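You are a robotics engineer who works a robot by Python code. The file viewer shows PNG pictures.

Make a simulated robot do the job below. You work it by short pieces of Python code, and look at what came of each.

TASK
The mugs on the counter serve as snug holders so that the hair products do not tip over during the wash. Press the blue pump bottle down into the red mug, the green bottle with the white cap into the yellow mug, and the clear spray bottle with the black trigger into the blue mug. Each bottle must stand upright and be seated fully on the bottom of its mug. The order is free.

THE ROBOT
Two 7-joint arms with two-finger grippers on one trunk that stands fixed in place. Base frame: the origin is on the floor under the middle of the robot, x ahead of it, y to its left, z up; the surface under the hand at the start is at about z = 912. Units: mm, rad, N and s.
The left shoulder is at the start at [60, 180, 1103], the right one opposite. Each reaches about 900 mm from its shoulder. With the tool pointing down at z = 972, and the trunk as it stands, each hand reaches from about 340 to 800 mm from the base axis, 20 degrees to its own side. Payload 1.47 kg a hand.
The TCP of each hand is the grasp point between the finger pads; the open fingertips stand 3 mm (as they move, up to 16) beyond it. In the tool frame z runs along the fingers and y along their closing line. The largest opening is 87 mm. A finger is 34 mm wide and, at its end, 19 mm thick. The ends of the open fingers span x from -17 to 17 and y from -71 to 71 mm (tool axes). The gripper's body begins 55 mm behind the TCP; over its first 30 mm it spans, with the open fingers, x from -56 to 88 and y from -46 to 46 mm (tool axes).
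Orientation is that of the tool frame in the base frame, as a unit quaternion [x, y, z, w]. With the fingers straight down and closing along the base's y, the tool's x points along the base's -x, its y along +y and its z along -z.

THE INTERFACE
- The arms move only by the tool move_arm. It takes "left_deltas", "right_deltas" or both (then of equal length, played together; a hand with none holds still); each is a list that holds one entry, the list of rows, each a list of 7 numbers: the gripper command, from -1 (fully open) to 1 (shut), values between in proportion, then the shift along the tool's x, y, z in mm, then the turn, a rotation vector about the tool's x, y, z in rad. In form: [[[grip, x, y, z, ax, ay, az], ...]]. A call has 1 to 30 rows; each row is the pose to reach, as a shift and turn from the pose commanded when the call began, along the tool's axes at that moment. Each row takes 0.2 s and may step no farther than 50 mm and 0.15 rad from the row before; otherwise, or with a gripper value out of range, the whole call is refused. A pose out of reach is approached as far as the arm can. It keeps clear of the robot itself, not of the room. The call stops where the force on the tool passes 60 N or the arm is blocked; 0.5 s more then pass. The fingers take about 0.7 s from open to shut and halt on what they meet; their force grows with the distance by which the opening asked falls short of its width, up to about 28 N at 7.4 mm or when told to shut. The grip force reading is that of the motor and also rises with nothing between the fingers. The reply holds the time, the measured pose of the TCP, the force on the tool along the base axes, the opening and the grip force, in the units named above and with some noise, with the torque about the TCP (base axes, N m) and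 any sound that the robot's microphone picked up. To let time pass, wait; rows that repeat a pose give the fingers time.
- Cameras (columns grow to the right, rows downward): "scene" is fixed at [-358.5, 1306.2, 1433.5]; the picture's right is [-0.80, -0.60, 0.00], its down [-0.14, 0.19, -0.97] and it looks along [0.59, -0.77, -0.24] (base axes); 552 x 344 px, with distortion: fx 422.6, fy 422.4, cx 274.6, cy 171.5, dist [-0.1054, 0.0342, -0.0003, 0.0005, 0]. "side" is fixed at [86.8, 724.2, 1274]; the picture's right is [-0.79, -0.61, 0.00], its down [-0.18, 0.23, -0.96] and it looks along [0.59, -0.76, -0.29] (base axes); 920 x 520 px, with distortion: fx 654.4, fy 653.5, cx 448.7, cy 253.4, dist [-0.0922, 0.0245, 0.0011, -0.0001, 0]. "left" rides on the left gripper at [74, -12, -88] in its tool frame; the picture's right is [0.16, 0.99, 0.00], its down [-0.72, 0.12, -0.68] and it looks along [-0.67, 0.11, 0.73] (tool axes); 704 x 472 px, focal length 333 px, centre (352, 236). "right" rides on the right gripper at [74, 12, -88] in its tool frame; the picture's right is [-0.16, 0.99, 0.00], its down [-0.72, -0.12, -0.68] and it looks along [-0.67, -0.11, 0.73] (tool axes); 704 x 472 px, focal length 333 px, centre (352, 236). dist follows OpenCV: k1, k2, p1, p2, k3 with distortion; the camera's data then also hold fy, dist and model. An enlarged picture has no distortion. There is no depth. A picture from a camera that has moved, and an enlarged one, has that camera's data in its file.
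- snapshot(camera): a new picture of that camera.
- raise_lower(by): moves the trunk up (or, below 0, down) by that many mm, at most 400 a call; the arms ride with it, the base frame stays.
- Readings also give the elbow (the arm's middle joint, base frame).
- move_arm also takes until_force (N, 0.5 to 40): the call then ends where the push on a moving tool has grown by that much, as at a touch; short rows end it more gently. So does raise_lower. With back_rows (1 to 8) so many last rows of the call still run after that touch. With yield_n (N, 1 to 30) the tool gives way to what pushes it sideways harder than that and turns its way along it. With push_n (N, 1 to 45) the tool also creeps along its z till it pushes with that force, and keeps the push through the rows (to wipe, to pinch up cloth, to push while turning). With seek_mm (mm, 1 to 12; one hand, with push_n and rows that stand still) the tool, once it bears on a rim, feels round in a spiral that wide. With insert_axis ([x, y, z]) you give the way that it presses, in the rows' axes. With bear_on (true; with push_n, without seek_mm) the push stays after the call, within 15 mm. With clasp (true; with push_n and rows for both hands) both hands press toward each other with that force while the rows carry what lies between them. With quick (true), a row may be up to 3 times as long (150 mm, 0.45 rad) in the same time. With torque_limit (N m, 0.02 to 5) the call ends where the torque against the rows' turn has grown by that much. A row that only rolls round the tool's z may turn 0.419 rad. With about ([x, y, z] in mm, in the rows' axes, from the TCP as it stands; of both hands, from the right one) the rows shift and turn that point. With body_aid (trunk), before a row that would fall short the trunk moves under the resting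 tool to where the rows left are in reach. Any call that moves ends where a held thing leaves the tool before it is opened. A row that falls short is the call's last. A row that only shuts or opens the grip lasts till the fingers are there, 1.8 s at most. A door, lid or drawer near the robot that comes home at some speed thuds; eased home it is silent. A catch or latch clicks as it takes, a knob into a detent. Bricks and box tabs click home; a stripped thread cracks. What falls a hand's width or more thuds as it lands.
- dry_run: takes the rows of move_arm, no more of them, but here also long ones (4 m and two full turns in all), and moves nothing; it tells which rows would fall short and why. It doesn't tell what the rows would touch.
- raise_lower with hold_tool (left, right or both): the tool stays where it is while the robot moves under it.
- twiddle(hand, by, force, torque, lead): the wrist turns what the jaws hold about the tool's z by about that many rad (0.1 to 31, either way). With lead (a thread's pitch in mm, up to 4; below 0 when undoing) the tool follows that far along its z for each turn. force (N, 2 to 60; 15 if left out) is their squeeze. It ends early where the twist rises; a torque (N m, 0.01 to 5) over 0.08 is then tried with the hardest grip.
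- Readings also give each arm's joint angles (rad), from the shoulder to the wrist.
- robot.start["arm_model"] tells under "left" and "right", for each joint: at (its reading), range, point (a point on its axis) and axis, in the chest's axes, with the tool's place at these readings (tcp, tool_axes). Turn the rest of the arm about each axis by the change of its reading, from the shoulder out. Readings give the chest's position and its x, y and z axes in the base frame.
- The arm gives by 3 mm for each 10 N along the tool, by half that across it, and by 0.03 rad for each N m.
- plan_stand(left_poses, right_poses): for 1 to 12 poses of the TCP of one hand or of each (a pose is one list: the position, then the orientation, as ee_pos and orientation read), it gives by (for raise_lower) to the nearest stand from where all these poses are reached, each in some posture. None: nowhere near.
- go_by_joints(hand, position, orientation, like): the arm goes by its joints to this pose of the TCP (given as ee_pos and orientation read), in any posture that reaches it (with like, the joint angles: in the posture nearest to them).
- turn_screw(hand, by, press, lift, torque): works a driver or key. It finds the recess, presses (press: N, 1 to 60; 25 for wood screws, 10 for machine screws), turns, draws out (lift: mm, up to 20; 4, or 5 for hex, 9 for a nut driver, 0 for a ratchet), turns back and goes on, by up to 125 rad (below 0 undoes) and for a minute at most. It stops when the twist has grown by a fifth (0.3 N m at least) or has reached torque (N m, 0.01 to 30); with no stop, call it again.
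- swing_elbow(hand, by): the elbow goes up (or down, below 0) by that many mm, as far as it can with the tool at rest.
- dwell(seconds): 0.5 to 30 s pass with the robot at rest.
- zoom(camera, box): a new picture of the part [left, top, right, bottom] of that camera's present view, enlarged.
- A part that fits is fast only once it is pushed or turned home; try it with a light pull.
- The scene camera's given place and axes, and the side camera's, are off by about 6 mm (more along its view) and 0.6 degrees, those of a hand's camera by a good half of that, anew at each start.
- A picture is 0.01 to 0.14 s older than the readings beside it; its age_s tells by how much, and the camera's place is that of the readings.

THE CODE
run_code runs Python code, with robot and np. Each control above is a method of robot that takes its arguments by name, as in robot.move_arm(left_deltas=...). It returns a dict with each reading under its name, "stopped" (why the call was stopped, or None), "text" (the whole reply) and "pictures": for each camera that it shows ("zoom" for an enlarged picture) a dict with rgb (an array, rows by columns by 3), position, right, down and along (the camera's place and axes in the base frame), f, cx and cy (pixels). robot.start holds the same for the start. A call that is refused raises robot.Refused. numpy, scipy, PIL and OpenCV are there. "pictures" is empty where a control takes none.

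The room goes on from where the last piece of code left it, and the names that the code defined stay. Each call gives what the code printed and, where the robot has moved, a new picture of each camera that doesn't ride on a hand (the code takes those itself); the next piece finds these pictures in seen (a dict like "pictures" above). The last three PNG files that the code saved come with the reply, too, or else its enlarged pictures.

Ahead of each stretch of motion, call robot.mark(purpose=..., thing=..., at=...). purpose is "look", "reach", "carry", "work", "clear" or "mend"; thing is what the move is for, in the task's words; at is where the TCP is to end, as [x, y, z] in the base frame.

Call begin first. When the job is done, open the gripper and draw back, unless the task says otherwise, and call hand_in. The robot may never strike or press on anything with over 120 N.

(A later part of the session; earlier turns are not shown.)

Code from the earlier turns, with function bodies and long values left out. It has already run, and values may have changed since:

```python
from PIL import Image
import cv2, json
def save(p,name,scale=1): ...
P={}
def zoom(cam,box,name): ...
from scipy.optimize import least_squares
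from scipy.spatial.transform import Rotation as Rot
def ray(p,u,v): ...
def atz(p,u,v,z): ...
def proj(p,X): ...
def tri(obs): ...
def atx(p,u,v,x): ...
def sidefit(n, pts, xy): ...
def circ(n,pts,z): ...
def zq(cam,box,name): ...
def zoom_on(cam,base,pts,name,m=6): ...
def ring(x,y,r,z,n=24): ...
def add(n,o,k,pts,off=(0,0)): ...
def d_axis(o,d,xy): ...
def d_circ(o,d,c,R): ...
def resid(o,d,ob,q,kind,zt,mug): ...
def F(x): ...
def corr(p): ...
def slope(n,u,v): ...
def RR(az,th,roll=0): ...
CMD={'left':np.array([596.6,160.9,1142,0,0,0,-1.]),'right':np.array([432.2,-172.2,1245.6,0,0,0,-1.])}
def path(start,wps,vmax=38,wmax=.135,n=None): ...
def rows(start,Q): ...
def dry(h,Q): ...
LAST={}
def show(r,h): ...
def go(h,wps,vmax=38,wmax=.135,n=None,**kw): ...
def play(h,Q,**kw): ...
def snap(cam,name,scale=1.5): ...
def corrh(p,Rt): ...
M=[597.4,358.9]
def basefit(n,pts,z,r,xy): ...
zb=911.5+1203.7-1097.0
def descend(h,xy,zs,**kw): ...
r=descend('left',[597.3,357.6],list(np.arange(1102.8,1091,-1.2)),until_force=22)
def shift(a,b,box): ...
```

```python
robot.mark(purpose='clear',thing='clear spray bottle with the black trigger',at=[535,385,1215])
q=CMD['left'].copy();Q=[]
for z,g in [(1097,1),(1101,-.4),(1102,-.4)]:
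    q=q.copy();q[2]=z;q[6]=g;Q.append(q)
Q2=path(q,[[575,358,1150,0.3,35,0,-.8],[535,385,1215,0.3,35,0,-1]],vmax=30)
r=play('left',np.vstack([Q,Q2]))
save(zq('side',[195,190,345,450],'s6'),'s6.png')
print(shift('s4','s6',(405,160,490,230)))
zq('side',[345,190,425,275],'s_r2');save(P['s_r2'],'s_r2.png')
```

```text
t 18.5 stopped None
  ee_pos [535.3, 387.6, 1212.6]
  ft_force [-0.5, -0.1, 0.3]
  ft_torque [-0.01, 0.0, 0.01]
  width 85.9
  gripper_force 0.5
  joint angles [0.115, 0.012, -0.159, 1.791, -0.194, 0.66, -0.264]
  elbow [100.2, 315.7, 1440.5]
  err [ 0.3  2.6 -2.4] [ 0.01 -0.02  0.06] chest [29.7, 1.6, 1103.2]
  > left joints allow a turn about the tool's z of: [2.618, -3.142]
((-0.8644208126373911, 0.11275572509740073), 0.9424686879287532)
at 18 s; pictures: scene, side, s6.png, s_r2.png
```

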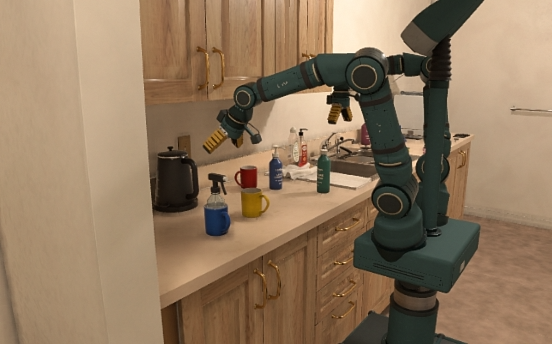

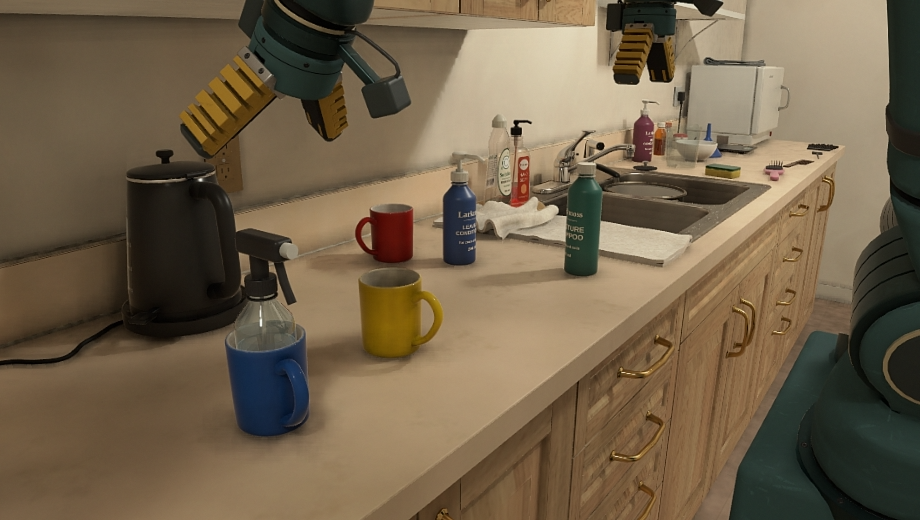

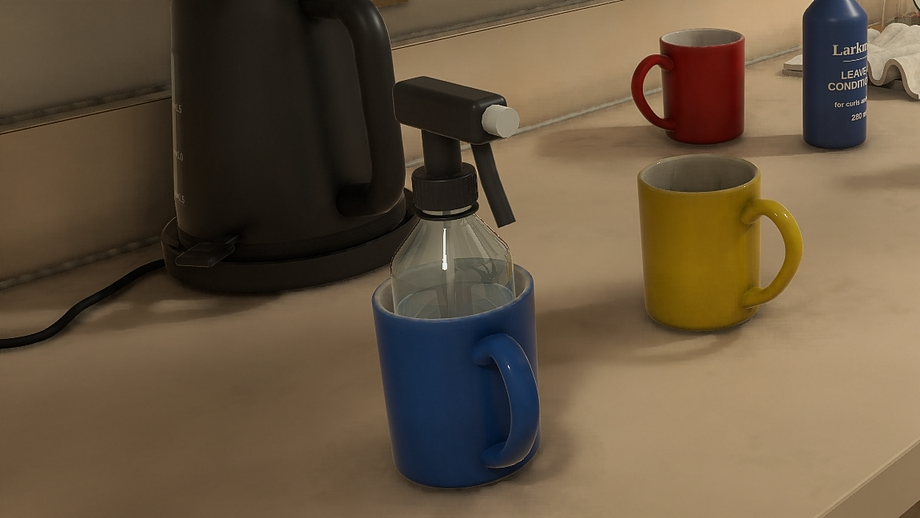

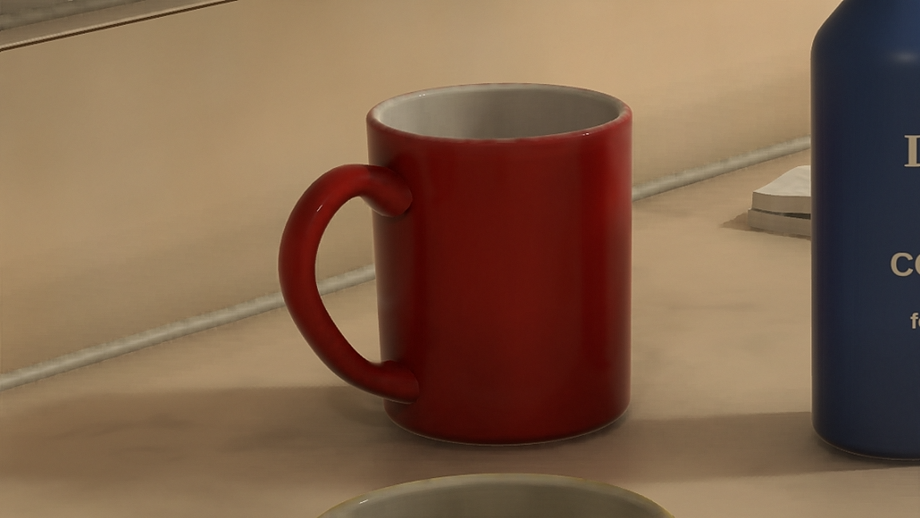

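```python
def back(p,az,d): return [p[0]-d*np.cos(np.radians(az)),p[1]-d*np.sin(np.radians(az))]
G=[565.6,-278.9];Y=[620.3,149.4];B=[771.5,-199.5];RM=[884.3,-142.3]
for th in (80,):
 for a1,a2,a3 in [(0,45,10),(10,50,15),(25,50,20),(-15,45,0),(35,55,25)]:
    W=[[*back(G,a1,75),1050,a1,th,0,-1],[*G,1032,a1,th,0,-1],[*G,1100,a1,th,0,1],[*Y,1145,a2,th,0,1],[*Y,1038,a2,th,0,1],[*back(Y,a2,75),1050,a2,th,0,1],[*back(B,a3,120),1035,a3,th,0,1],[*B,1024,a3,th,0,1],[*B,1130,a3,th,0,1],[*RM,1135,a3,th,0,1],[*RM,1030,a3,th,0,1]]
    print(th,a1,a2,a3);dry('right',W)
AM=robot.start['arm_model']['right']
def fk(q):
    R=Rot.identity();t=np.zeros(3);pts=[];ax=[]
    for i in range(7):
        p=R.apply(AM['point'][i])+t;a=R.apply(AM['axis'][i]);pts.append(p);ax.append(a)
        D=Rot.from_rotvec(a*(q[i]-AM['at'][i]));R=D*R;t=D.apply(t-p)+p
    c=np.array([29.7,-.7,1102.3])
    return R.apply(AM['tcp'])+t+c,R*Rot.from_matrix(np.array(AM['tool_axes']).T),np.array(pts)+c,np.array(ax)
def sim(q,start,W):
    q=np.array(q,float);prev=np.array(start,float)
    for w in np.array(W,float):
        for s in np.linspace(0,1,25)[1:]:
            g=prev+(w-prev)*s
            for it in range(2):
                p,R,pts,ax=fk(q);J=np.vstack([np.cross(ax,p-pts).T/300,ax.T]);e=np.r_[(g[:3]-p)/300,(RR(*g[3:6])*R.inv()).as_rotvec()]
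                q=q+J.T@np.linalg.solve(J@J.T+1e-4*np.eye(6),e)
        prev=w;print(w[:4].round(),q.round(2),'elbow',fk(q)[2][3].round())
a1,a2,a3,th=10,50,15,80
W=[[*back(G,a1,75),1050,a1,th,0,-1],[*G,1032,a1,th,0,-1],[*G,1100,a1,th,0,1],[*Y,1145,a2,th,0,1],[*Y,1038,a2,th,0,1],[*back(Y,a2,75),1050,a2,th,0,1],[*back(B,a3,120),1035,a3,th,0,1],[*B,1024,a3,th,0,1],[*B,1130,a3,th,0,1],[*RM,1135,a3,th,0,1],[*RM,1030,a3,th,0,1]]
sim(AM['at'],CMD['right'],W)
print(LAST['left']['right_ee_pos'])
```

```text
80 0 45 10
right hand would fall short: row 1, 2, 4, 5, 6, 7, 8, 9, 10, 11 (row 1: joint 4, 5 at its end (1 is at the shoulder); short by 65.0 mm and 0.401 rad; another posture of the arm reaches the last pose; with body_aid the robot looks for a place from which the rows are in reach)
80 10 50 15
every row is in reach
80 25 50 20
right hand would fall short: row 4, 5, 6, 7, 10, 11 (row 4: joint 1 at its end (1 is at the shoulder); short by 173.0 mm and 0.192 rad; another posture of the arm reaches the last pose; with body_aid the robot looks for a place from which the rows are in reach)
80 -15 45 0
right hand would fall short: row 1, 2, 3, 7, 8, 9 (row 1: joint 4 at its end (1 is at the shoulder); short by 57.0 mm and 0.349 rad; another posture of the arm reaches the last pose; with body_aid the robot looks for a place from which the rows are in reach)
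80 35 55 25
every row is in reach
[ 492. -292. 1050.   10.] [-1.44 -1.08 -1.66  2.52 -3.13  0.65  1.66] elbow [  56. -543. 1149.]
[ 566. -279. 1032.   10.] [-1.69 -1.14 -1.77  2.33 -3.13  0.67  1.63] elbow [ 135. -538. 1126.]
[ 566. -279. 1100.   10.] [-1.67 -0.96 -1.64  2.33 -2.95  0.63  1.68] elbow [ 127. -528. 1196.]
[ 620.  149. 1145.   50.] [-2.78 -1.1  -1.98  1.85 -2.74  0.45  1.54] elbow [ 382. -311. 1215.]
[ 620.  149. 1038.   50.] [-2.7  -1.37 -2.    1.87 -3.    0.51  1.51] elbow [ 399. -316. 1113.]
[ 572.   92. 1050.   50.] [-2.52 -1.28 -1.96  2.11 -3.    0.55  1.53] elbow [ 367. -378. 1126.]
[ 656. -231. 1035.   15.] [-1.97 -1.18 -1.85  2.06 -3.07  0.59  1.59] elbow [ 227. -506. 1121.]
[ 772. -200. 1024.   15.] [-2.28 -1.27 -1.94  1.63 -3.03  0.46  1.55] elbow [ 316. -442. 1106.]
[ 772. -200. 1130.   15.] [-2.35 -1.01 -1.97  1.62 -2.76  0.41  1.56] elbow [ 307. -431. 1204.]
[ 884. -142. 1135.   15.] [-2.79 -1.12 -2.28  1.04 -2.51  0.2   1.43] elbow [ 387. -312. 1200.]
[ 884. -142. 1030.   15.] [-2.66 -1.38 -2.05  1.06 -2.87  0.27  1.45] elbow [ 395. -328. 1105.]
[432.5, -171.6, 1245.1]
at 18 s; pictures: scene, side
```

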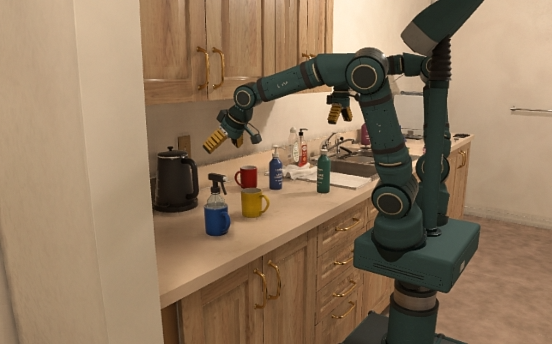

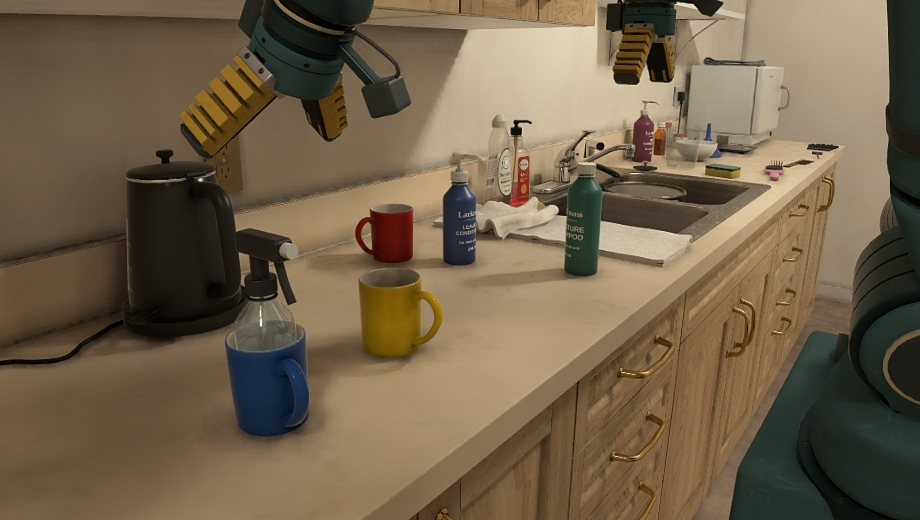

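```python
def plan(a1,a2,a3,a4,t1=20,th=81):
    return [[*back(G,a1,20),1150,a1,t1,0,-1],[*G,1098,a1,t1,0,-1],[*G,1160,a1,t1,0,1],[*Y,1210,a2,t1,0,1],[*Y,1105,a2,t1,0,1],[*back(Y,a2,20),1150,a2,t1,0,1],[600,-40,1130,(a2+a3)/2,(t1+th)/2,0,1],[*back(B,a3,90),1040,a3,th,0,1],[*B,1024,a3,th,0,1],[*B,1130,a3,th,0,1],[*RM,1135,a4,th,0,1],[*RM,1030,a4,th,0,1],[*back(RM,a4,120),1050,a4,th,0,1]]
for a in [(0,20,-10,-5),(0,20,0,0),(0,20,10,10),(0,20,20,20),(0,25,30,30),(0,25,40,40),(0,0,-25,-20),(0,0,0,0),(0,0,20,20)]:
    print(a);dry('right',plan(*a))
sim(AM['at'],CMD['right'],plan(0,20,20,20))
print()
sim(AM['at'],CMD['right'],plan(0,20,0,0))
zq('side',[565,150,610,195],'s_cap');save(P['s_cap'],'s_cap.png')
```

```text
(0, 20, -10, -5)
every row is in reach
(0, 20, 0, 0)
every row is in reach
(0, 20, 10, 10)
every row is in reach
(0, 20, 20, 20)
every row is in reach
(0, 25, 30, 30)
every row is in reach
(0, 25, 40, 40)
every row is in reach
(0, 0, -25, -20)
every row is in reach
(0, 0, 0, 0)
every row is in reach
(0, 0, 20, 20)
every row is in reach
[ 546. -279. 1150.    0.] [-0.01  0.17 -0.05  1.82 -0.43  0.81  0.14] elbow [ 158. -302. 1433.]
[ 566. -279. 1098.    0.] [ 0.02  0.27 -0.07  1.84 -0.45  0.69  0.16] elbow [ 194. -301. 1421.]
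[ 566. -279. 1160.    0.] [-0.01  0.22 -0.04  1.74 -0.41  0.86  0.13] elbow [ 174. -300. 1429.]
[ 620.  149. 1210.   20.] [-0.58  0.85  0.16  0.98 -0.53  1.24  0.43] elbow [ 305.  -94. 1360.]
[ 620.  149. 1105.   20.] [-0.54  0.87  0.13  1.24 -0.58  0.97  0.53] elbow [ 316. -100. 1350.]
[ 602.  143. 1150.   20.] [-0.56  0.79  0.14  1.26 -0.56  1.04  0.52] elbow [ 298. -112. 1372.]
[ 600.  -40. 1130.   20.] [-0.91  0.45 -0.72  2.02 -1.26 -0.06  1.15] elbow [ 191. -166. 1443.]
[ 687. -230. 1040.   20.] [-0.47  0.95 -1.01  1.92 -0.62 -1.24  0.63] elbow [ 347. -143. 1325.]
[ 772. -200. 1024.   20.] [-0.41  1.09 -0.94  1.6  -0.56 -1.07  0.72] elbow [ 377. -131. 1278.]
[ 772. -200. 1130.   20.] [-0.52  0.91 -1.01  1.6  -0.73 -0.93  0.86] elbow [ 336. -137. 1339.]
[ 884. -142. 1135.   20.] [-0.37  1.15 -0.92  1.01 -0.83 -0.64  1.16] elbow [ 389. -133. 1256.]
[ 884. -142. 1030.   20.] [-0.31  1.3  -0.89  1.02 -0.6  -0.73  0.95] elbow [ 408. -129. 1201.]
[ 772. -183. 1050.   20.] [-0.48  1.06 -0.96  1.62 -0.57 -1.03  0.75] elbow [ 365. -120. 1294.]

[ 546. -279. 1150.    0.] [-0.01  0.17 -0.05  1.82 -0.43  0.81  0.14] elbow [ 158. -302. 1433.]
[ 566. -279. 1098.    0.] [ 0.02  0.27 -0.07  1.84 -0.45  0.69  0.16] elbow [ 194. -301. 1421.]
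[ 566. -279. 1160.    0.] [-0.01  0.22 -0.04  1.74 -0.41  0.86  0.13] elbow [ 174. -300. 1429.]
[ 620.  149. 1210.   20.] [-0.58  0.85  0.16  0.98 -0.53  1.24  0.43] elbow [ 305.  -94. 1360.]
[ 620.  149. 1105.   20.] [-0.54  0.87  0.13  1.24 -0.58  0.97  0.53] elbow [ 316. -100. 1350.]
[ 602.  143. 1150.   20.] [-0.56  0.79  0.14  1.26 -0.56  1.04  0.52] elbow [ 298. -112. 1372.]
[ 600.  -40. 1130.   10.] [-0.88  0.44 -0.6   2.02 -1.73  0.17  1.75] elbow [ 194. -168. 1443.]
[ 682. -200. 1040.    0.] [-0.01  0.67 -0.09  2.03 -3.16  0.98  2.85] elbow [ 314. -272. 1349.]
[ 772. -200. 1024.    0.] [ 0.01  0.85 -0.08  1.68 -3.16  0.81  2.86] elbow [ 357. -258. 1300.]
[ 772. -200. 1130.    0.] [-0.08  0.66 -0.1   1.67 -3.07  0.61  2.8 ] elbow [ 312. -257. 1356.]
[ 884. -142. 1135.    0.] [-0.19  0.99 -0.2   1.08 -2.82  0.34  2.68] elbow [ 380. -188. 1280.]
[ 884. -142. 1030.    0.] [-0.09  1.13 -0.12  1.09 -2.98  0.5   2.76] elbow [ 404. -196. 1225.]
[ 764. -142. 1050.    0.] [-0.13  0.83 -0.11  1.71 -3.    0.81  2.79] elbow [ 350. -223. 1320.]
at 18 s; pictures: scene, side, s_cap.png
```

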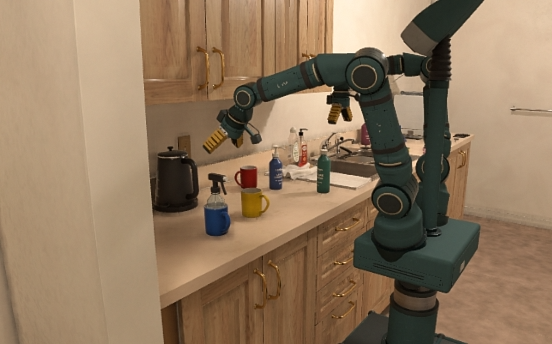

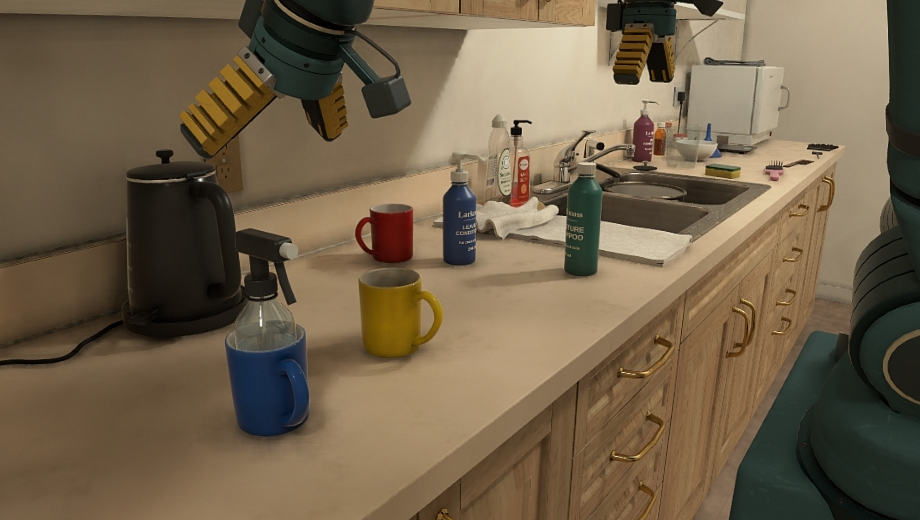

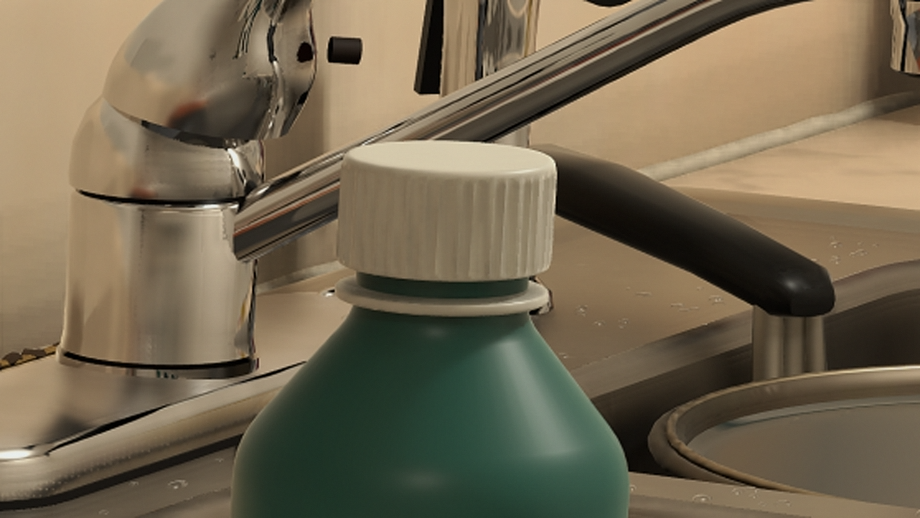

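```python
robot.mark(purpose='reach',thing='green bottle with the white cap',at=[566,-279,1096])
r=go('right',[[520,-255,1190,7,11,0,-.8],[*back(G,10,12),1141,10,15,0,-.6]],vmax=34)
snap('right','r1')
P['r1c']=corrh(P['r1'],RR(10,15,0))
im=cv2.resize(P['r1']['rgb'],None,fx=2,fy=2,interpolation=cv2.INTER_CUBIC)
for n,col in (('r1',(255,0,0)),('r1c',(0,255,0))):
    for X in (ring(*G,15.4,1102,40),ring(*G,28.6,1055,40),ring(*B,29.7,915,40),ring(*B,15.4,1078,20),ring(*RM,39.8,1005,40)):
        for u,v in proj(P[n],X): cv2.circle(im,(int(u*2),int(v*2)),1,col,-1)
Image.fromarray(im).save('r1.png')
```

```text
t 20.6 stopped None
  ee_pos [554.7, -280.0, 1140.0]
  ft_force [-0.5, -0.6, -0.9]
  ft_torque [0.0, -0.01, 0.01]
  width 70.8
  gripper_force 3.0
  joint angles [0.031, 0.237, -0.033, 1.74, -0.34, 0.906, -0.105]
  elbow [184.0, -302.0, 1424.2]
  err [ 0.9  1.  -1. ] [ 0.1  -0.1  -0.15] chest [29.4, 1.5, 1103.3]
  > right joints allow a turn about the tool's z of: [4.189, -2.967]
at 21 s; pictures: scene, side, r1.png
```

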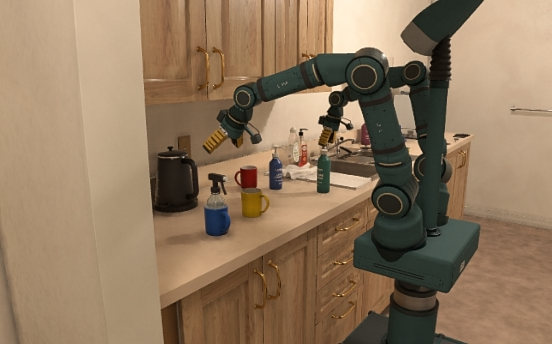

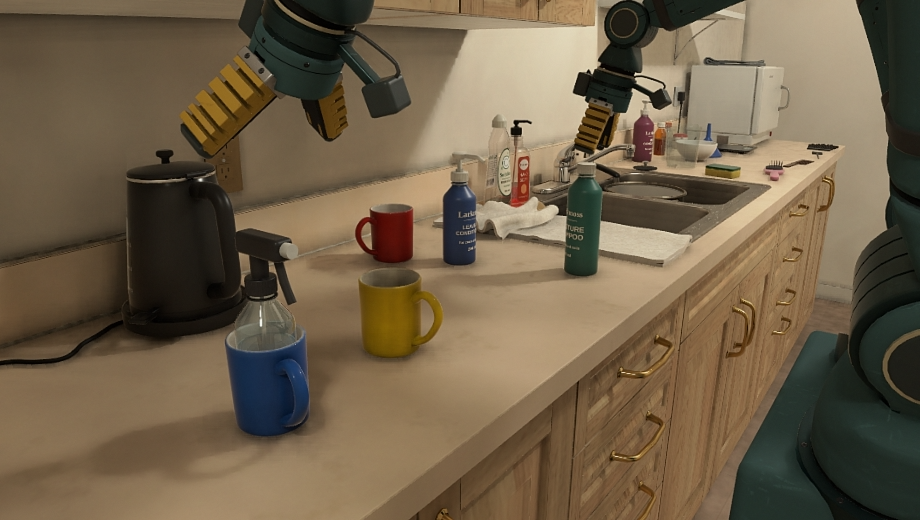

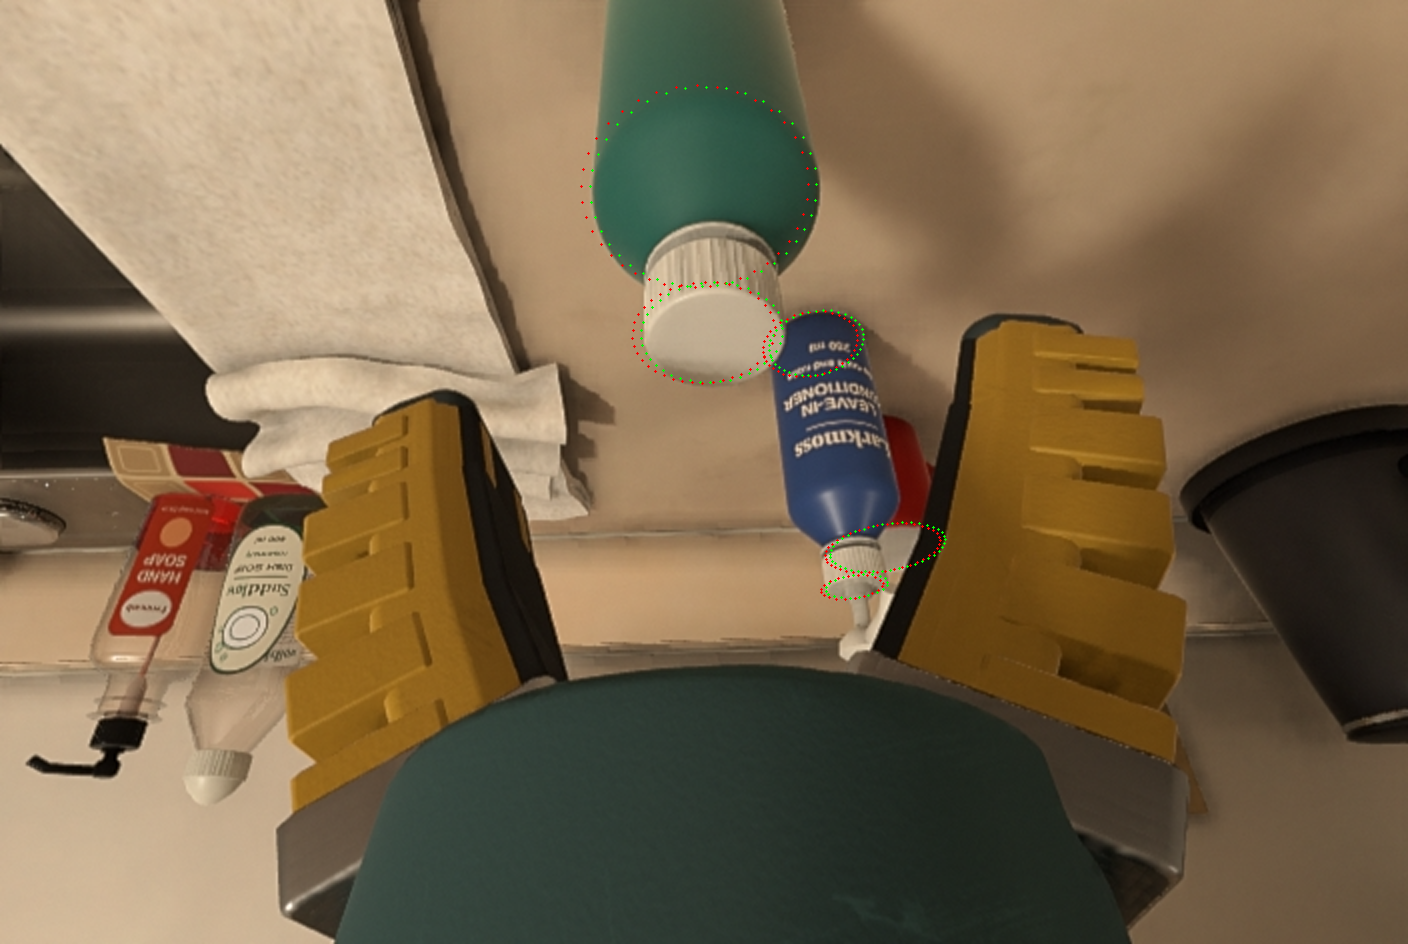

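```python
Q=path(CMD['right'],[[565.1,-279.0,1096.5,10,15,0,-.25]],vmax=22)
q=Q[-1].copy();q[6]=1
r=play('right',np.vstack([Q,q]))
snap('right','r2')
save(zq('side',[550,130,640,285],'s7'),'s7.png')
```

```text
t 22.9 stopped None
  ee_pos [564.5, -278.1, 1098.8]
  ft_force [-1.9, -0.3, 2.8]
  ft_torque [-0.02, 0.01, 0.0]
  width 19.1
  gripper_force 29.9
  joint angles [0.047, 0.305, -0.047, 1.765, -0.353, 0.81, -0.096]
  elbow [202.7, -305.5, 1414.2]
  err [-0.6  0.9  2.3] [ 0.09  0.02 -0.15] chest [29.2, 1.7, 1103.3]
  > right joints allow a turn about the tool's z of: [4.189, -3.142]
at 23 s; pictures: scene, side, r2.png, s7.png
```

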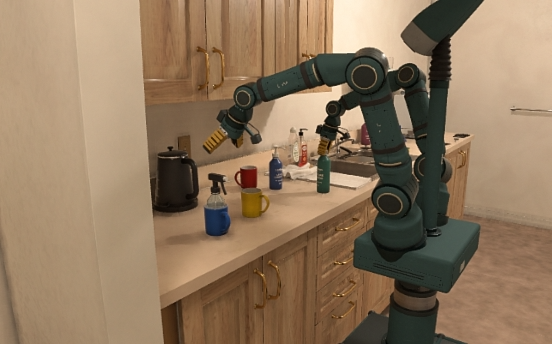

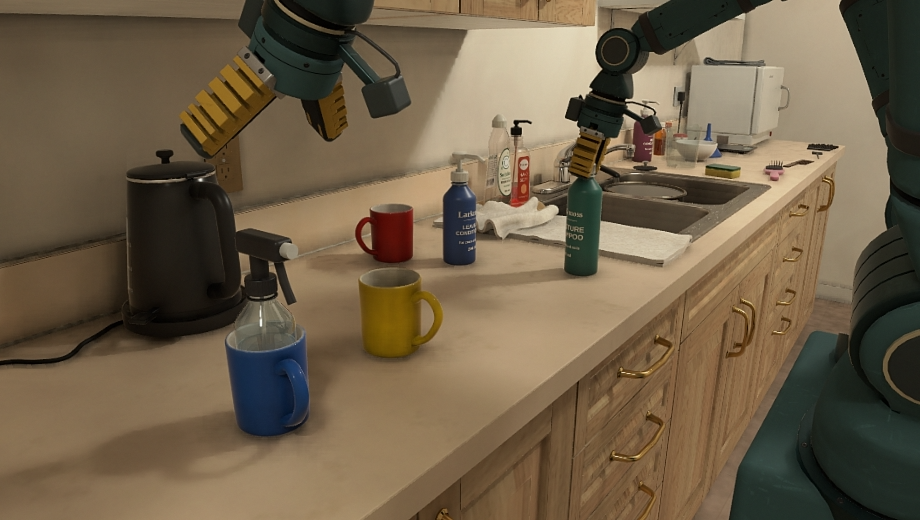

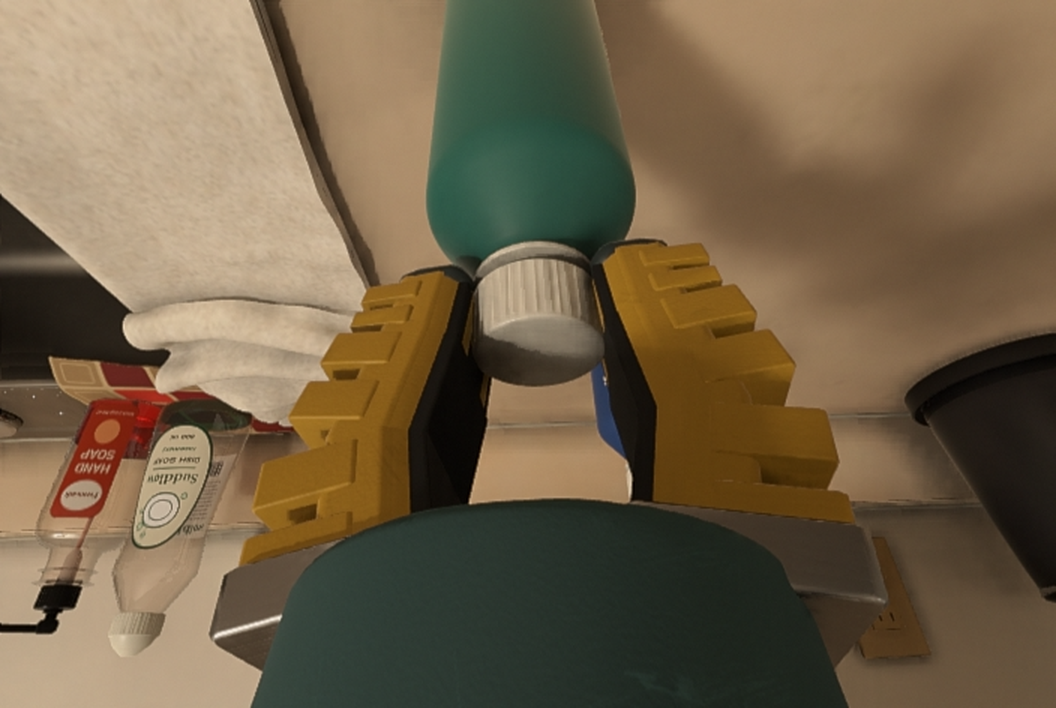

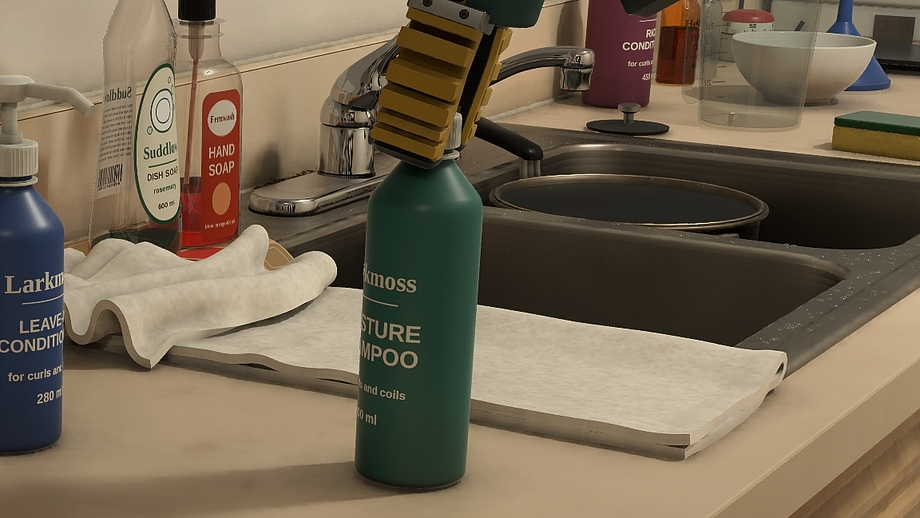

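```python
robot.mark(purpose='carry',thing='green bottle with the white cap',at=[620,149,1105])
r=go('right',[[566,-272,1124,10,15,0,1],[585,-130,1192,10,15,0,1],[607,40,1217,10,15,0,1],[619.6,148.5,1207,10,15,0,1]],vmax=38)
save(zq('side',[335,90,445,300],'s8'),'s8.png');save(zq('side',[350,225,430,295],'s8b'),'s8b.png')
P['r3']=robot.snapshot(camera='right')['pictures']['right']
Image.fromarray(np.hstack([P['r2']['rgb'][:300,200:520],P['r3']['rgb'][:300,200:520]])).resize((1280,600)).save('a.png')
```

```text
t 26.3 stopped None
  ee_pos [618.7, 149.3, 1207.0]
  ft_force [0.0, -0.9, -3.0]
  ft_torque [0.0, 0.01, -0.01]
  width 17.4
  gripper_force 30.2
  joint angles [-0.635, 0.915, 0.072, 0.855, -0.461, 1.375, 0.552]
  elbow [308.6, -69.5, 1350.6]
  err [-0.9  0.8  0. ] [-0.02  0.01 -0.17] chest [29.9, 1.8, 1103.2]
  > right joints allow a turn about the tool's z of: [2.618, -3.665]
at 26 s; pictures: scene, side, s8.png, s8b.png, a.png
```

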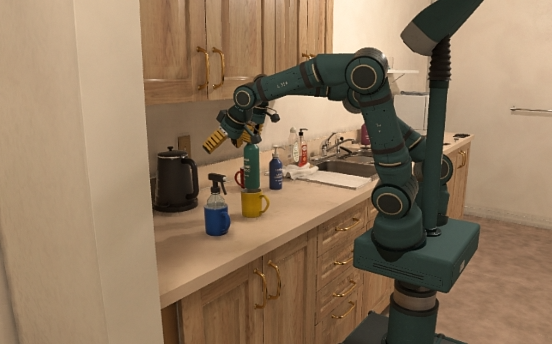

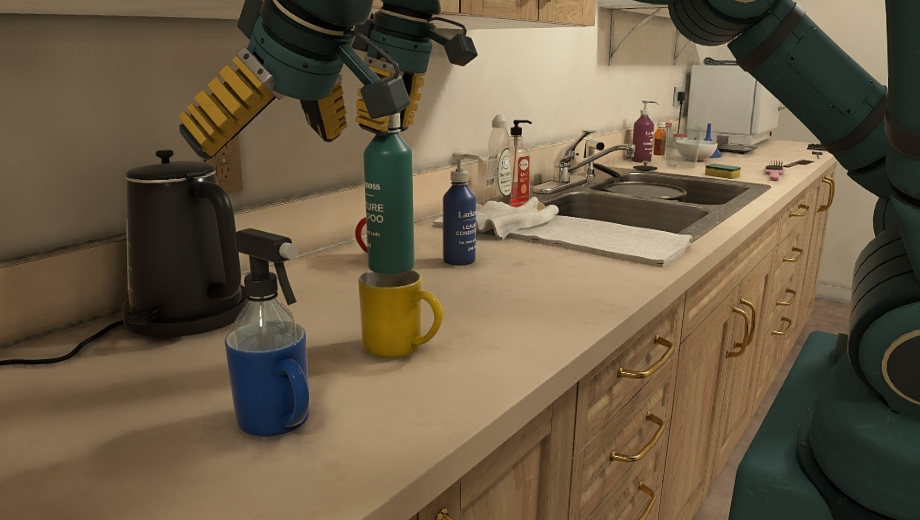

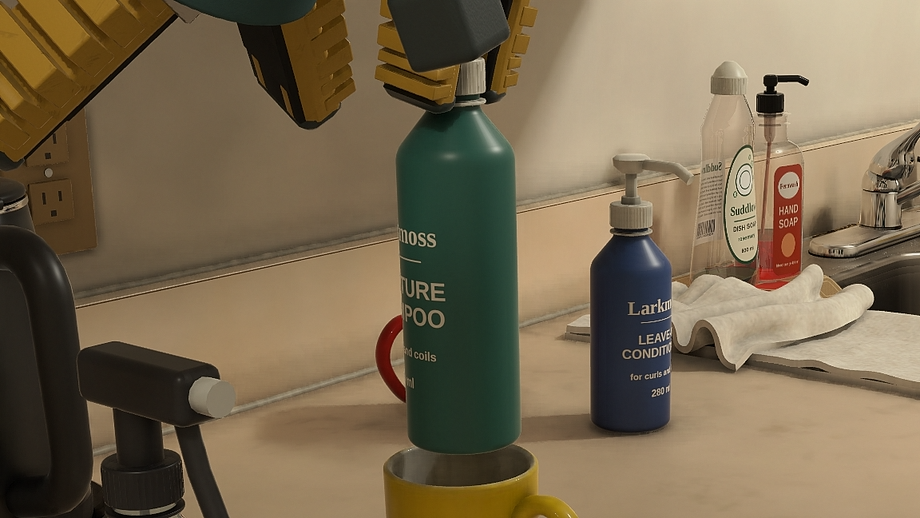

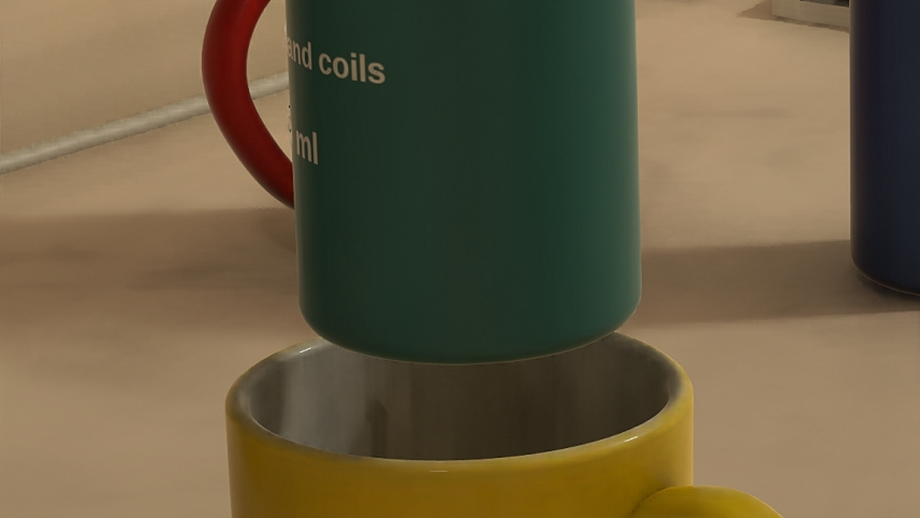

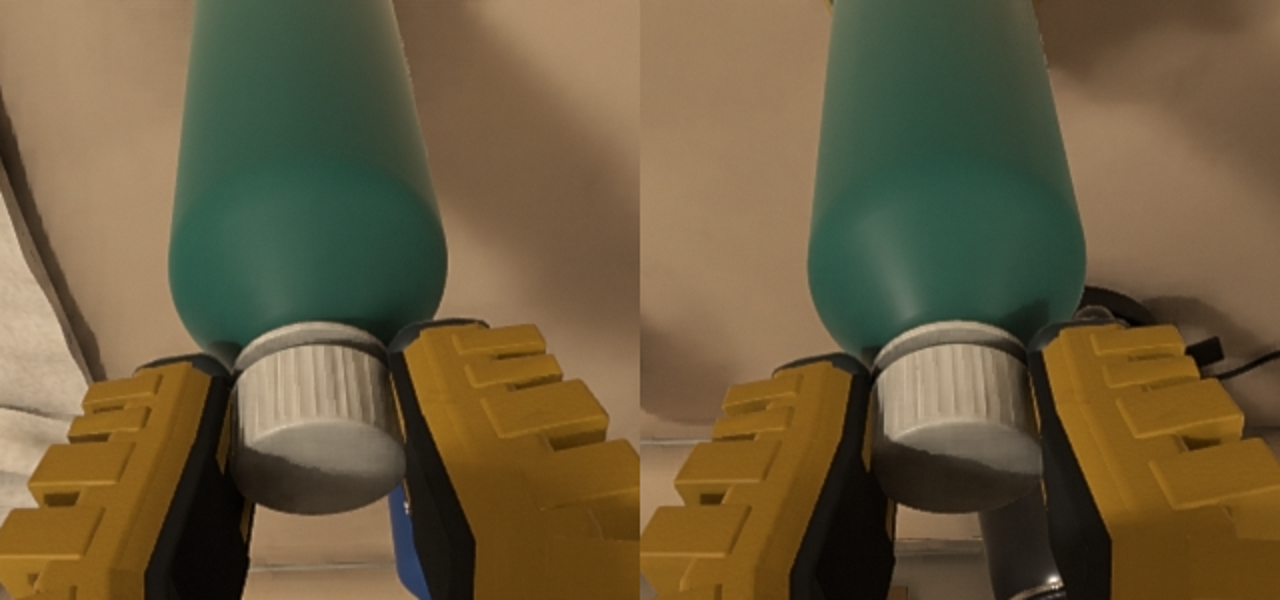

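```python
for n in ['s8','s8b']: P[n+'c']=corr(P[n])
print('bottle',sidefit('s8bc',[(299,290),(641,285)],Y),sidefit('s8c',[(396,165),(515,165)],Y),'mug',sidefit('s8bc',[(225,405),(693,392)],Y))
print(basefit('s8bc',[(300,305),(640,300),(460,363),(370,355),(560,351)],911.5+1207-1098.3,28.6,Y))
```

```text
bottle [(-26.7, 1024.6), (31.0, 1023.7)] [(-27.4, 1159.4), (30.3, 1158.5)] mug [(-39.9, 1004.9), (39.6, 1004.5)]
(array([615.8, 151.1]), array([ 0.1,  0.2, -0. ,  0.1, -0.1]))
at 26 s; pictures: none, as the robot has not moved
```

```python
robot.mark(purpose='work',thing='press the green bottle down into the yellow mug',at=[622,148,1104])
r=descend('right',[622.3,148.2],[1203,1198,1180,1160,1140,1120,1112,1109]+list(np.arange(1107,1089,-1.5)),until_force=22)
save(zq('side',[335,150,445,365],'s9'),'s9.png')
P['s9c']=corr(P['s9'])
```

```text
t 33.3 stopped stopped in row 20 (right hand): the force on the tool changed by as much as was asked; the commanded pose now lies on the row's line, as far along as the tool got
  ee_pos [620.5, 148.9, 1106.1]
  ft_force [-0.1, -1.3, 3.2]
  ft_torque [-0.01, 0.03, -0.01]
  width 17.9
  gripper_force 29.8
  joint angles [-0.6, 0.923, 0.038, 1.126, -0.482, 1.098, 0.63]
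  elbow [315.9, -76.8, 1343.8]
  err [-1.8  0.7 15.6] [ 0.11 -0.21 -0.16] chest [29.3, 1.3, 1103.2]
  > right joints allow a turn about the tool's z of: [2.967, -3.84]
  > stopped in row 20 (right hand): the force on the tool changed by as much as was asked; the commanded pose now lies on the row's line, as far along as the tool got
at 33 s; pictures: scene, side, s9.png
```

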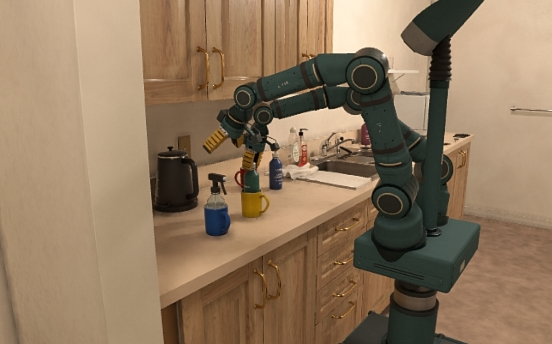

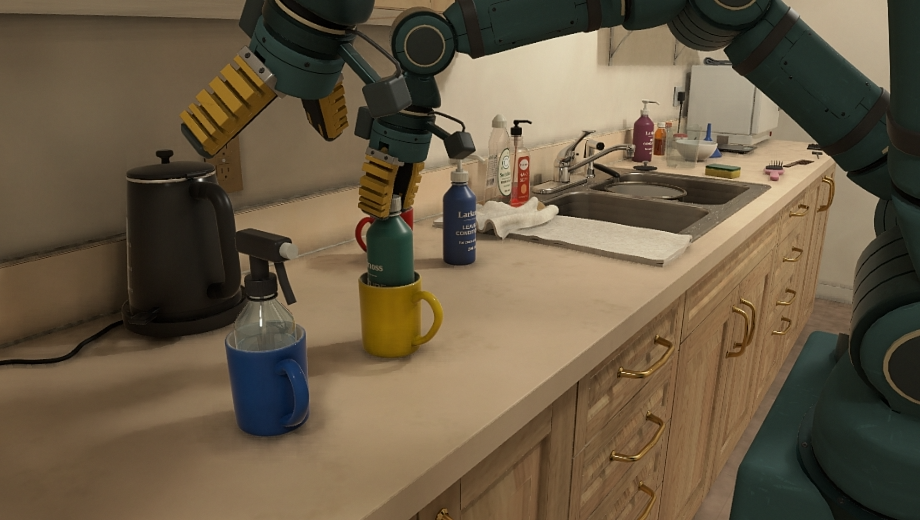

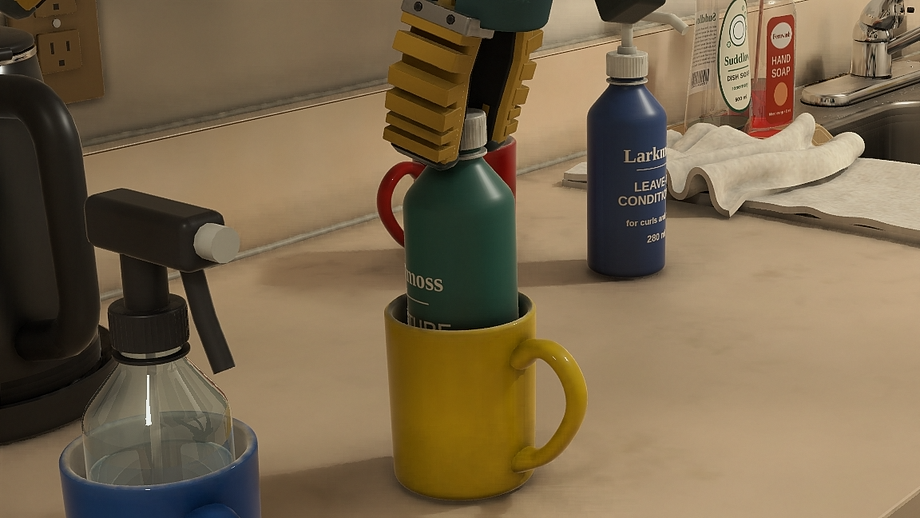

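```python
CMD['right'][2]=1104.5
print('box',atx(P['sEc'],65,335,653),atx(P['sEc'],65,250,653))
o,d=ray(P['sEc'],65,335);print(o+d*(177-o[1])/d[1])
print('spout tip',tri([('sBc',338,96),('r1c',886/2,597/2)]), tri([('sBc',338,96),('rA',392,424)]))
def tailplan(a3,a4,th=82):
    return [[*B,1024,a3,th,0,1],[*B,1130,a3,th,0,1],[*RM,1135,a4,th,0,1],[*RM,1030,a4,th,0,1],[*back(RM,a4,120),1050,a4,th,0,1]]
for a3 in (10,15,20,25):
    W=[[612,143,1140,10,16,0,-1],[620,20,1135,(10+a3)/2+5,38,0,-1],[660,-160,1075,a3,70,0,-1],[*back(B,a3,75),1030,a3,82,0,-1]]
    Q=path(CMD['right'],W,36,.12);print(a3,len(Q))
    dry('right',list(Q)+tailplan(a3,a3))
    sim(r['right_joint angles'],CMD['right'],W+tailplan(a3,a3))
```

```text
box [ 653.          175.80938266 1207.74925128] [ 653.          173.66536289 1242.26133034]
[ 651.76196853  177.         1207.89069068]
spout tip (array([ 722.2, -201.4, 1099.9]), [np.float64(2.6), np.float64(2.6)]) (array([ 717.8, -196.4, 1098.6]), [np.float64(0.2), np.float64(0.2)])
10 14
every row is in reach
[ 612.  143. 1140.   10.] [-0.62  0.87  0.04  1.13 -0.48  1.14  0.62] elbow [ 305.  -86. 1357.]
[ 620.   20. 1135.   15.] [-0.55  0.52 -0.12  1.73 -0.77  0.48  0.71] elbow [ 244. -180. 1418.]
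[ 660. -160. 1075.   10.] [-0.91  0.96 -1.23  2.06 -0.52 -0.86  0.8 ] elbow [ 276.  -44. 1364.]
[ 698. -213. 1030.   10.] [-0.64  1.13 -1.14  1.94 -0.3  -1.19  0.72] elbow [ 350.  -66. 1294.]
[ 772. -200. 1024.   10.] [-0.56  1.21 -1.09  1.66 -0.29 -1.01  0.77] elbow [ 372.  -73. 1261.]
[ 772. -200. 1130.   10.] [-0.66  1.02 -1.17  1.65 -0.48 -0.87  0.87] elbow [ 332.  -83. 1326.]
[ 884. -142. 1135.   10.] [-0.48  1.2  -1.05  1.08 -0.55 -0.53  1.07] elbow [ 382.  -96. 1255.]
[ 884. -142. 1030.   10.] [-0.43  1.38 -1.07  1.08 -0.29 -0.64  0.91] elbow [ 401.  -83. 1192.]
[ 766. -163. 1050.   10.] [-0.67  1.21 -1.14  1.7  -0.27 -0.96  0.81] elbow [ 352.  -43. 1275.]
15 14
every row is in reach
[ 612.  143. 1140.   10.] [-0.62  0.87  0.04  1.13 -0.48  1.14  0.62] elbow [ 305.  -86. 1357.]
[ 620.   20. 1135.   18.] [-0.52  0.52 -0.08  1.73 -0.75  0.47  0.64] elbow [ 246. -186. 1417.]
[ 660. -160. 1075.   15.] [-0.79  0.81 -1.07  2.05 -0.6  -0.84  0.65] elbow [ 277. -101. 1385.]
[ 699. -219. 1030.   15.] [-0.5   0.99 -0.98  1.91 -0.46 -1.19  0.59] elbow [ 352. -125. 1316.]
[ 772. -200. 1024.   15.] [-0.45  1.1  -0.93  1.63 -0.44 -1.03  0.66] elbow [ 374. -121. 1280.]
[ 772. -200. 1130.   15.] [-0.55  0.91 -1.    1.63 -0.61 -0.87  0.78] elbow [ 331. -130. 1343.]
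[ 884. -142. 1135.   15.] [-0.4   1.13 -0.88  1.05 -0.7  -0.56  1.02] elbow [ 384. -127. 1263.]
[ 884. -142. 1030.   15.] [-0.35  1.3  -0.89  1.06 -0.46 -0.67  0.84] elbow [ 405. -118. 1205.]
[ 768. -173. 1050.   15.] [-0.54  1.07 -0.97  1.67 -0.42 -0.98  0.68] elbow [ 359. -101. 1297.]
20 15
every row is in reach
[ 612.  143. 1140.   10.] [-0.62  0.87  0.04  1.13 -0.48  1.14  0.62] elbow [ 305.  -86. 1357.]
[ 620.   20. 1135.   20.] [-0.48  0.51 -0.05  1.73 -0.72  0.46  0.57] elbow [ 248. -193. 1416.]
[ 660. -160. 1075.   20.] [-0.61  0.67 -0.85  2.03 -0.7  -0.79  0.51] elbow [ 277. -163. 1396.]
[ 701. -225. 1030.   20.] [-0.33  0.87 -0.79  1.87 -0.64 -1.15  0.48] elbow [ 348. -187. 1328.]
[ 772. -200. 1024.   20.] [-0.31  1.   -0.74  1.6  -0.6  -1.01  0.57] elbow [ 373. -172. 1291.]
[ 772. -200. 1130.   20.] [-0.4   0.81 -0.78  1.6  -0.76 -0.84  0.7 ] elbow [ 329. -180. 1350.]
[ 884. -142. 1135.   20.] [-0.3   1.08 -0.69  1.01 -0.88 -0.58  1.01] elbow [ 387. -160. 1265.]
[ 884. -142. 1030.   20.] [-0.24  1.23 -0.69  1.02 -0.65 -0.68  0.79] elbow [ 409. -155. 1210.]
[ 772. -183. 1050.   20.] [-0.36  0.96 -0.76  1.62 -0.6  -0.96  0.58] elbow [ 362. -163. 1308.]
25 15
every row is in reach
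[ 612.  143. 1140.   10.] [-0.62  0.87  0.04  1.13 -0.48  1.14  0.62] elbow [ 305.  -86. 1357.]
[ 620.   20. 1135.   22.] [-0.44  0.51 -0.01  1.73 -0.69  0.45  0.49] elbow [ 250. -199. 1414.]
[ 660. -160. 1075.   25.] [-0.35  0.56 -0.55  2.   -0.82 -0.71  0.41] elbow [ 274. -226. 1395.]
[ 704. -231. 1030.   25.] [-0.11  0.78 -0.53  1.81 -0.83 -1.06  0.4 ] elbow [ 339. -252. 1328.]
[ 772. -200. 1024.   25.] [-0.12  0.91 -0.49  1.56 -0.8  -0.94  0.49] elbow [ 368. -229. 1293.]
[ 772. -200. 1130.   25.] [-0.2   0.73 -0.5   1.56 -0.94 -0.79  0.65] elbow [ 325. -233. 1349.]
[ 884. -142. 1135.   25.] [-0.17  1.04 -0.45  0.96 -1.12 -0.57  1.02] elbow [ 389. -197. 1260.]
[ 884. -142. 1030.   25.] [-0.1   1.19 -0.42  0.97 -0.91 -0.65  0.77] elbow [ 410. -198. 1207.]
[ 776. -193. 1050.   25.] [-0.14  0.87 -0.47  1.56 -0.82 -0.89  0.51] elbow [ 359. -229. 1307.]
at 33 s; pictures: scene, side
```

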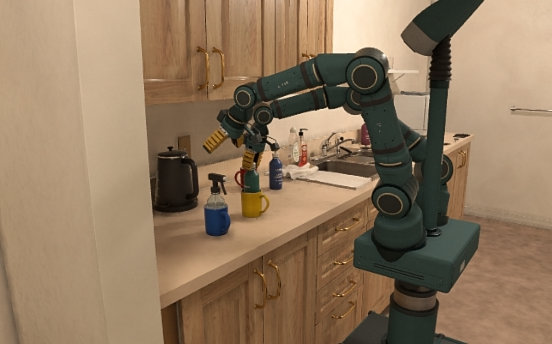

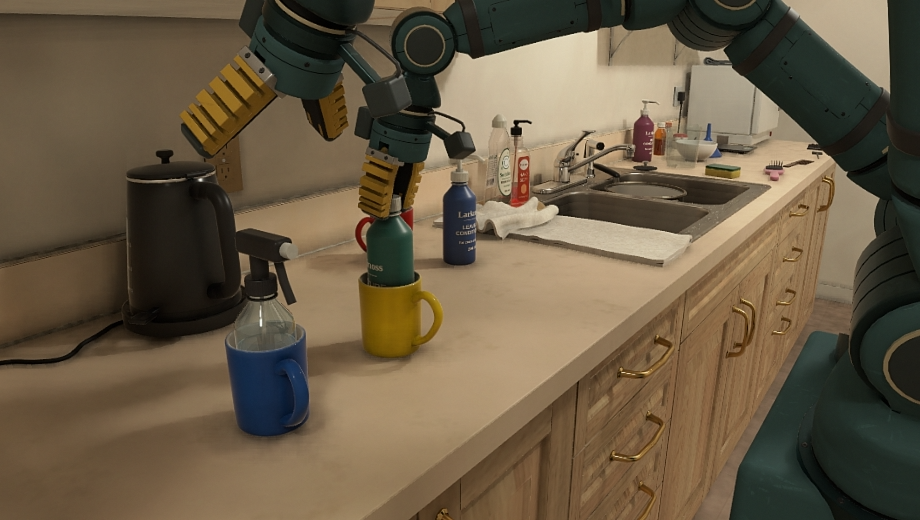

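```python
robot.mark(purpose='clear',thing='green bottle with the white cap',at=[612,143,1142])
q=CMD['right'].copy();q[6]=-.6
Q2=path(q,[[612,143,1142,10,16,0,-1]],vmax=30)
r=play('right',np.vstack([q,Q2]))
robot.mark(purpose='reach',thing='blue pump bottle',at=[772,-199,1024])
a3=25
r=go('right',[[620,20,1137,22,38,0,-1],[652,-170,1078,a3,70,0,-1],[*back(B,a3,80),1030,a3,82,0,-1]],vmax=36,wmax=.12)
snap('right','r4')
P['r4c']=corrh(P['r4'],RR(a3,82,0))
im=cv2.resize(P['r4']['rgb'],None,fx=2,fy=2,interpolation=cv2.INTER_CUBIC)
for n,col in (('r4c',(0,255,0)),):
    for X in (ring(*B,29.7,1027,40),ring(*B,29.7,980,40),ring(*B,15.4,1061,20),ring(*RM,39.8,1005,40)):
        for u,v in proj(P[n],X): cv2.circle(im,(int(u*2),int(v*2)),1,col,-1)
Image.fromarray(im).save('r4.png')
save(zq('side',[350,135,640,365],'s10'),'s10.png')
```

```text
t 35.6 stopped None
  ee_pos [612.6, 144.4, 1142.6]
  ft_force [0.5, 0.4, -0.4]
  ft_torque [-0.01, 0.02, 0.05]
  width 86.8
  gripper_force 0.0
  joint angles [-0.62, 0.866, 0.038, 1.127, -0.478, 1.147, 0.625]
  elbow [307.0, -84.9, 1358.8]
  err [0.6 1.4 0.6] [-0.21  0.06 -0.3 ] chest [29.5, 1.5, 1103.2]
  > right joints allow a turn about the tool's z of: [2.967, -3.84]
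t 38.9 stopped None
  ee_pos [697.1, -233.1, 1028.5]
  ft_force [0.1, -0.1, 0.2]
  ft_torque [-0.02, -0.01, 0.03]
  width 86.8
  gripper_force 0.1
  joint angles [-0.054, 0.756, -0.469, 1.827, -0.853, -1.051, 0.374]
  elbow [332.9, -261.4, 1329.2]
  err [-1.9  0.2 -1.5] [0.16 0.18 0.14] chest [29.5, 1.6, 1103.5]
  > right joints allow a turn about the tool's z of: [6.283, -4.712]
at 39 s; pictures: scene, side, r4.png, s10.png
```

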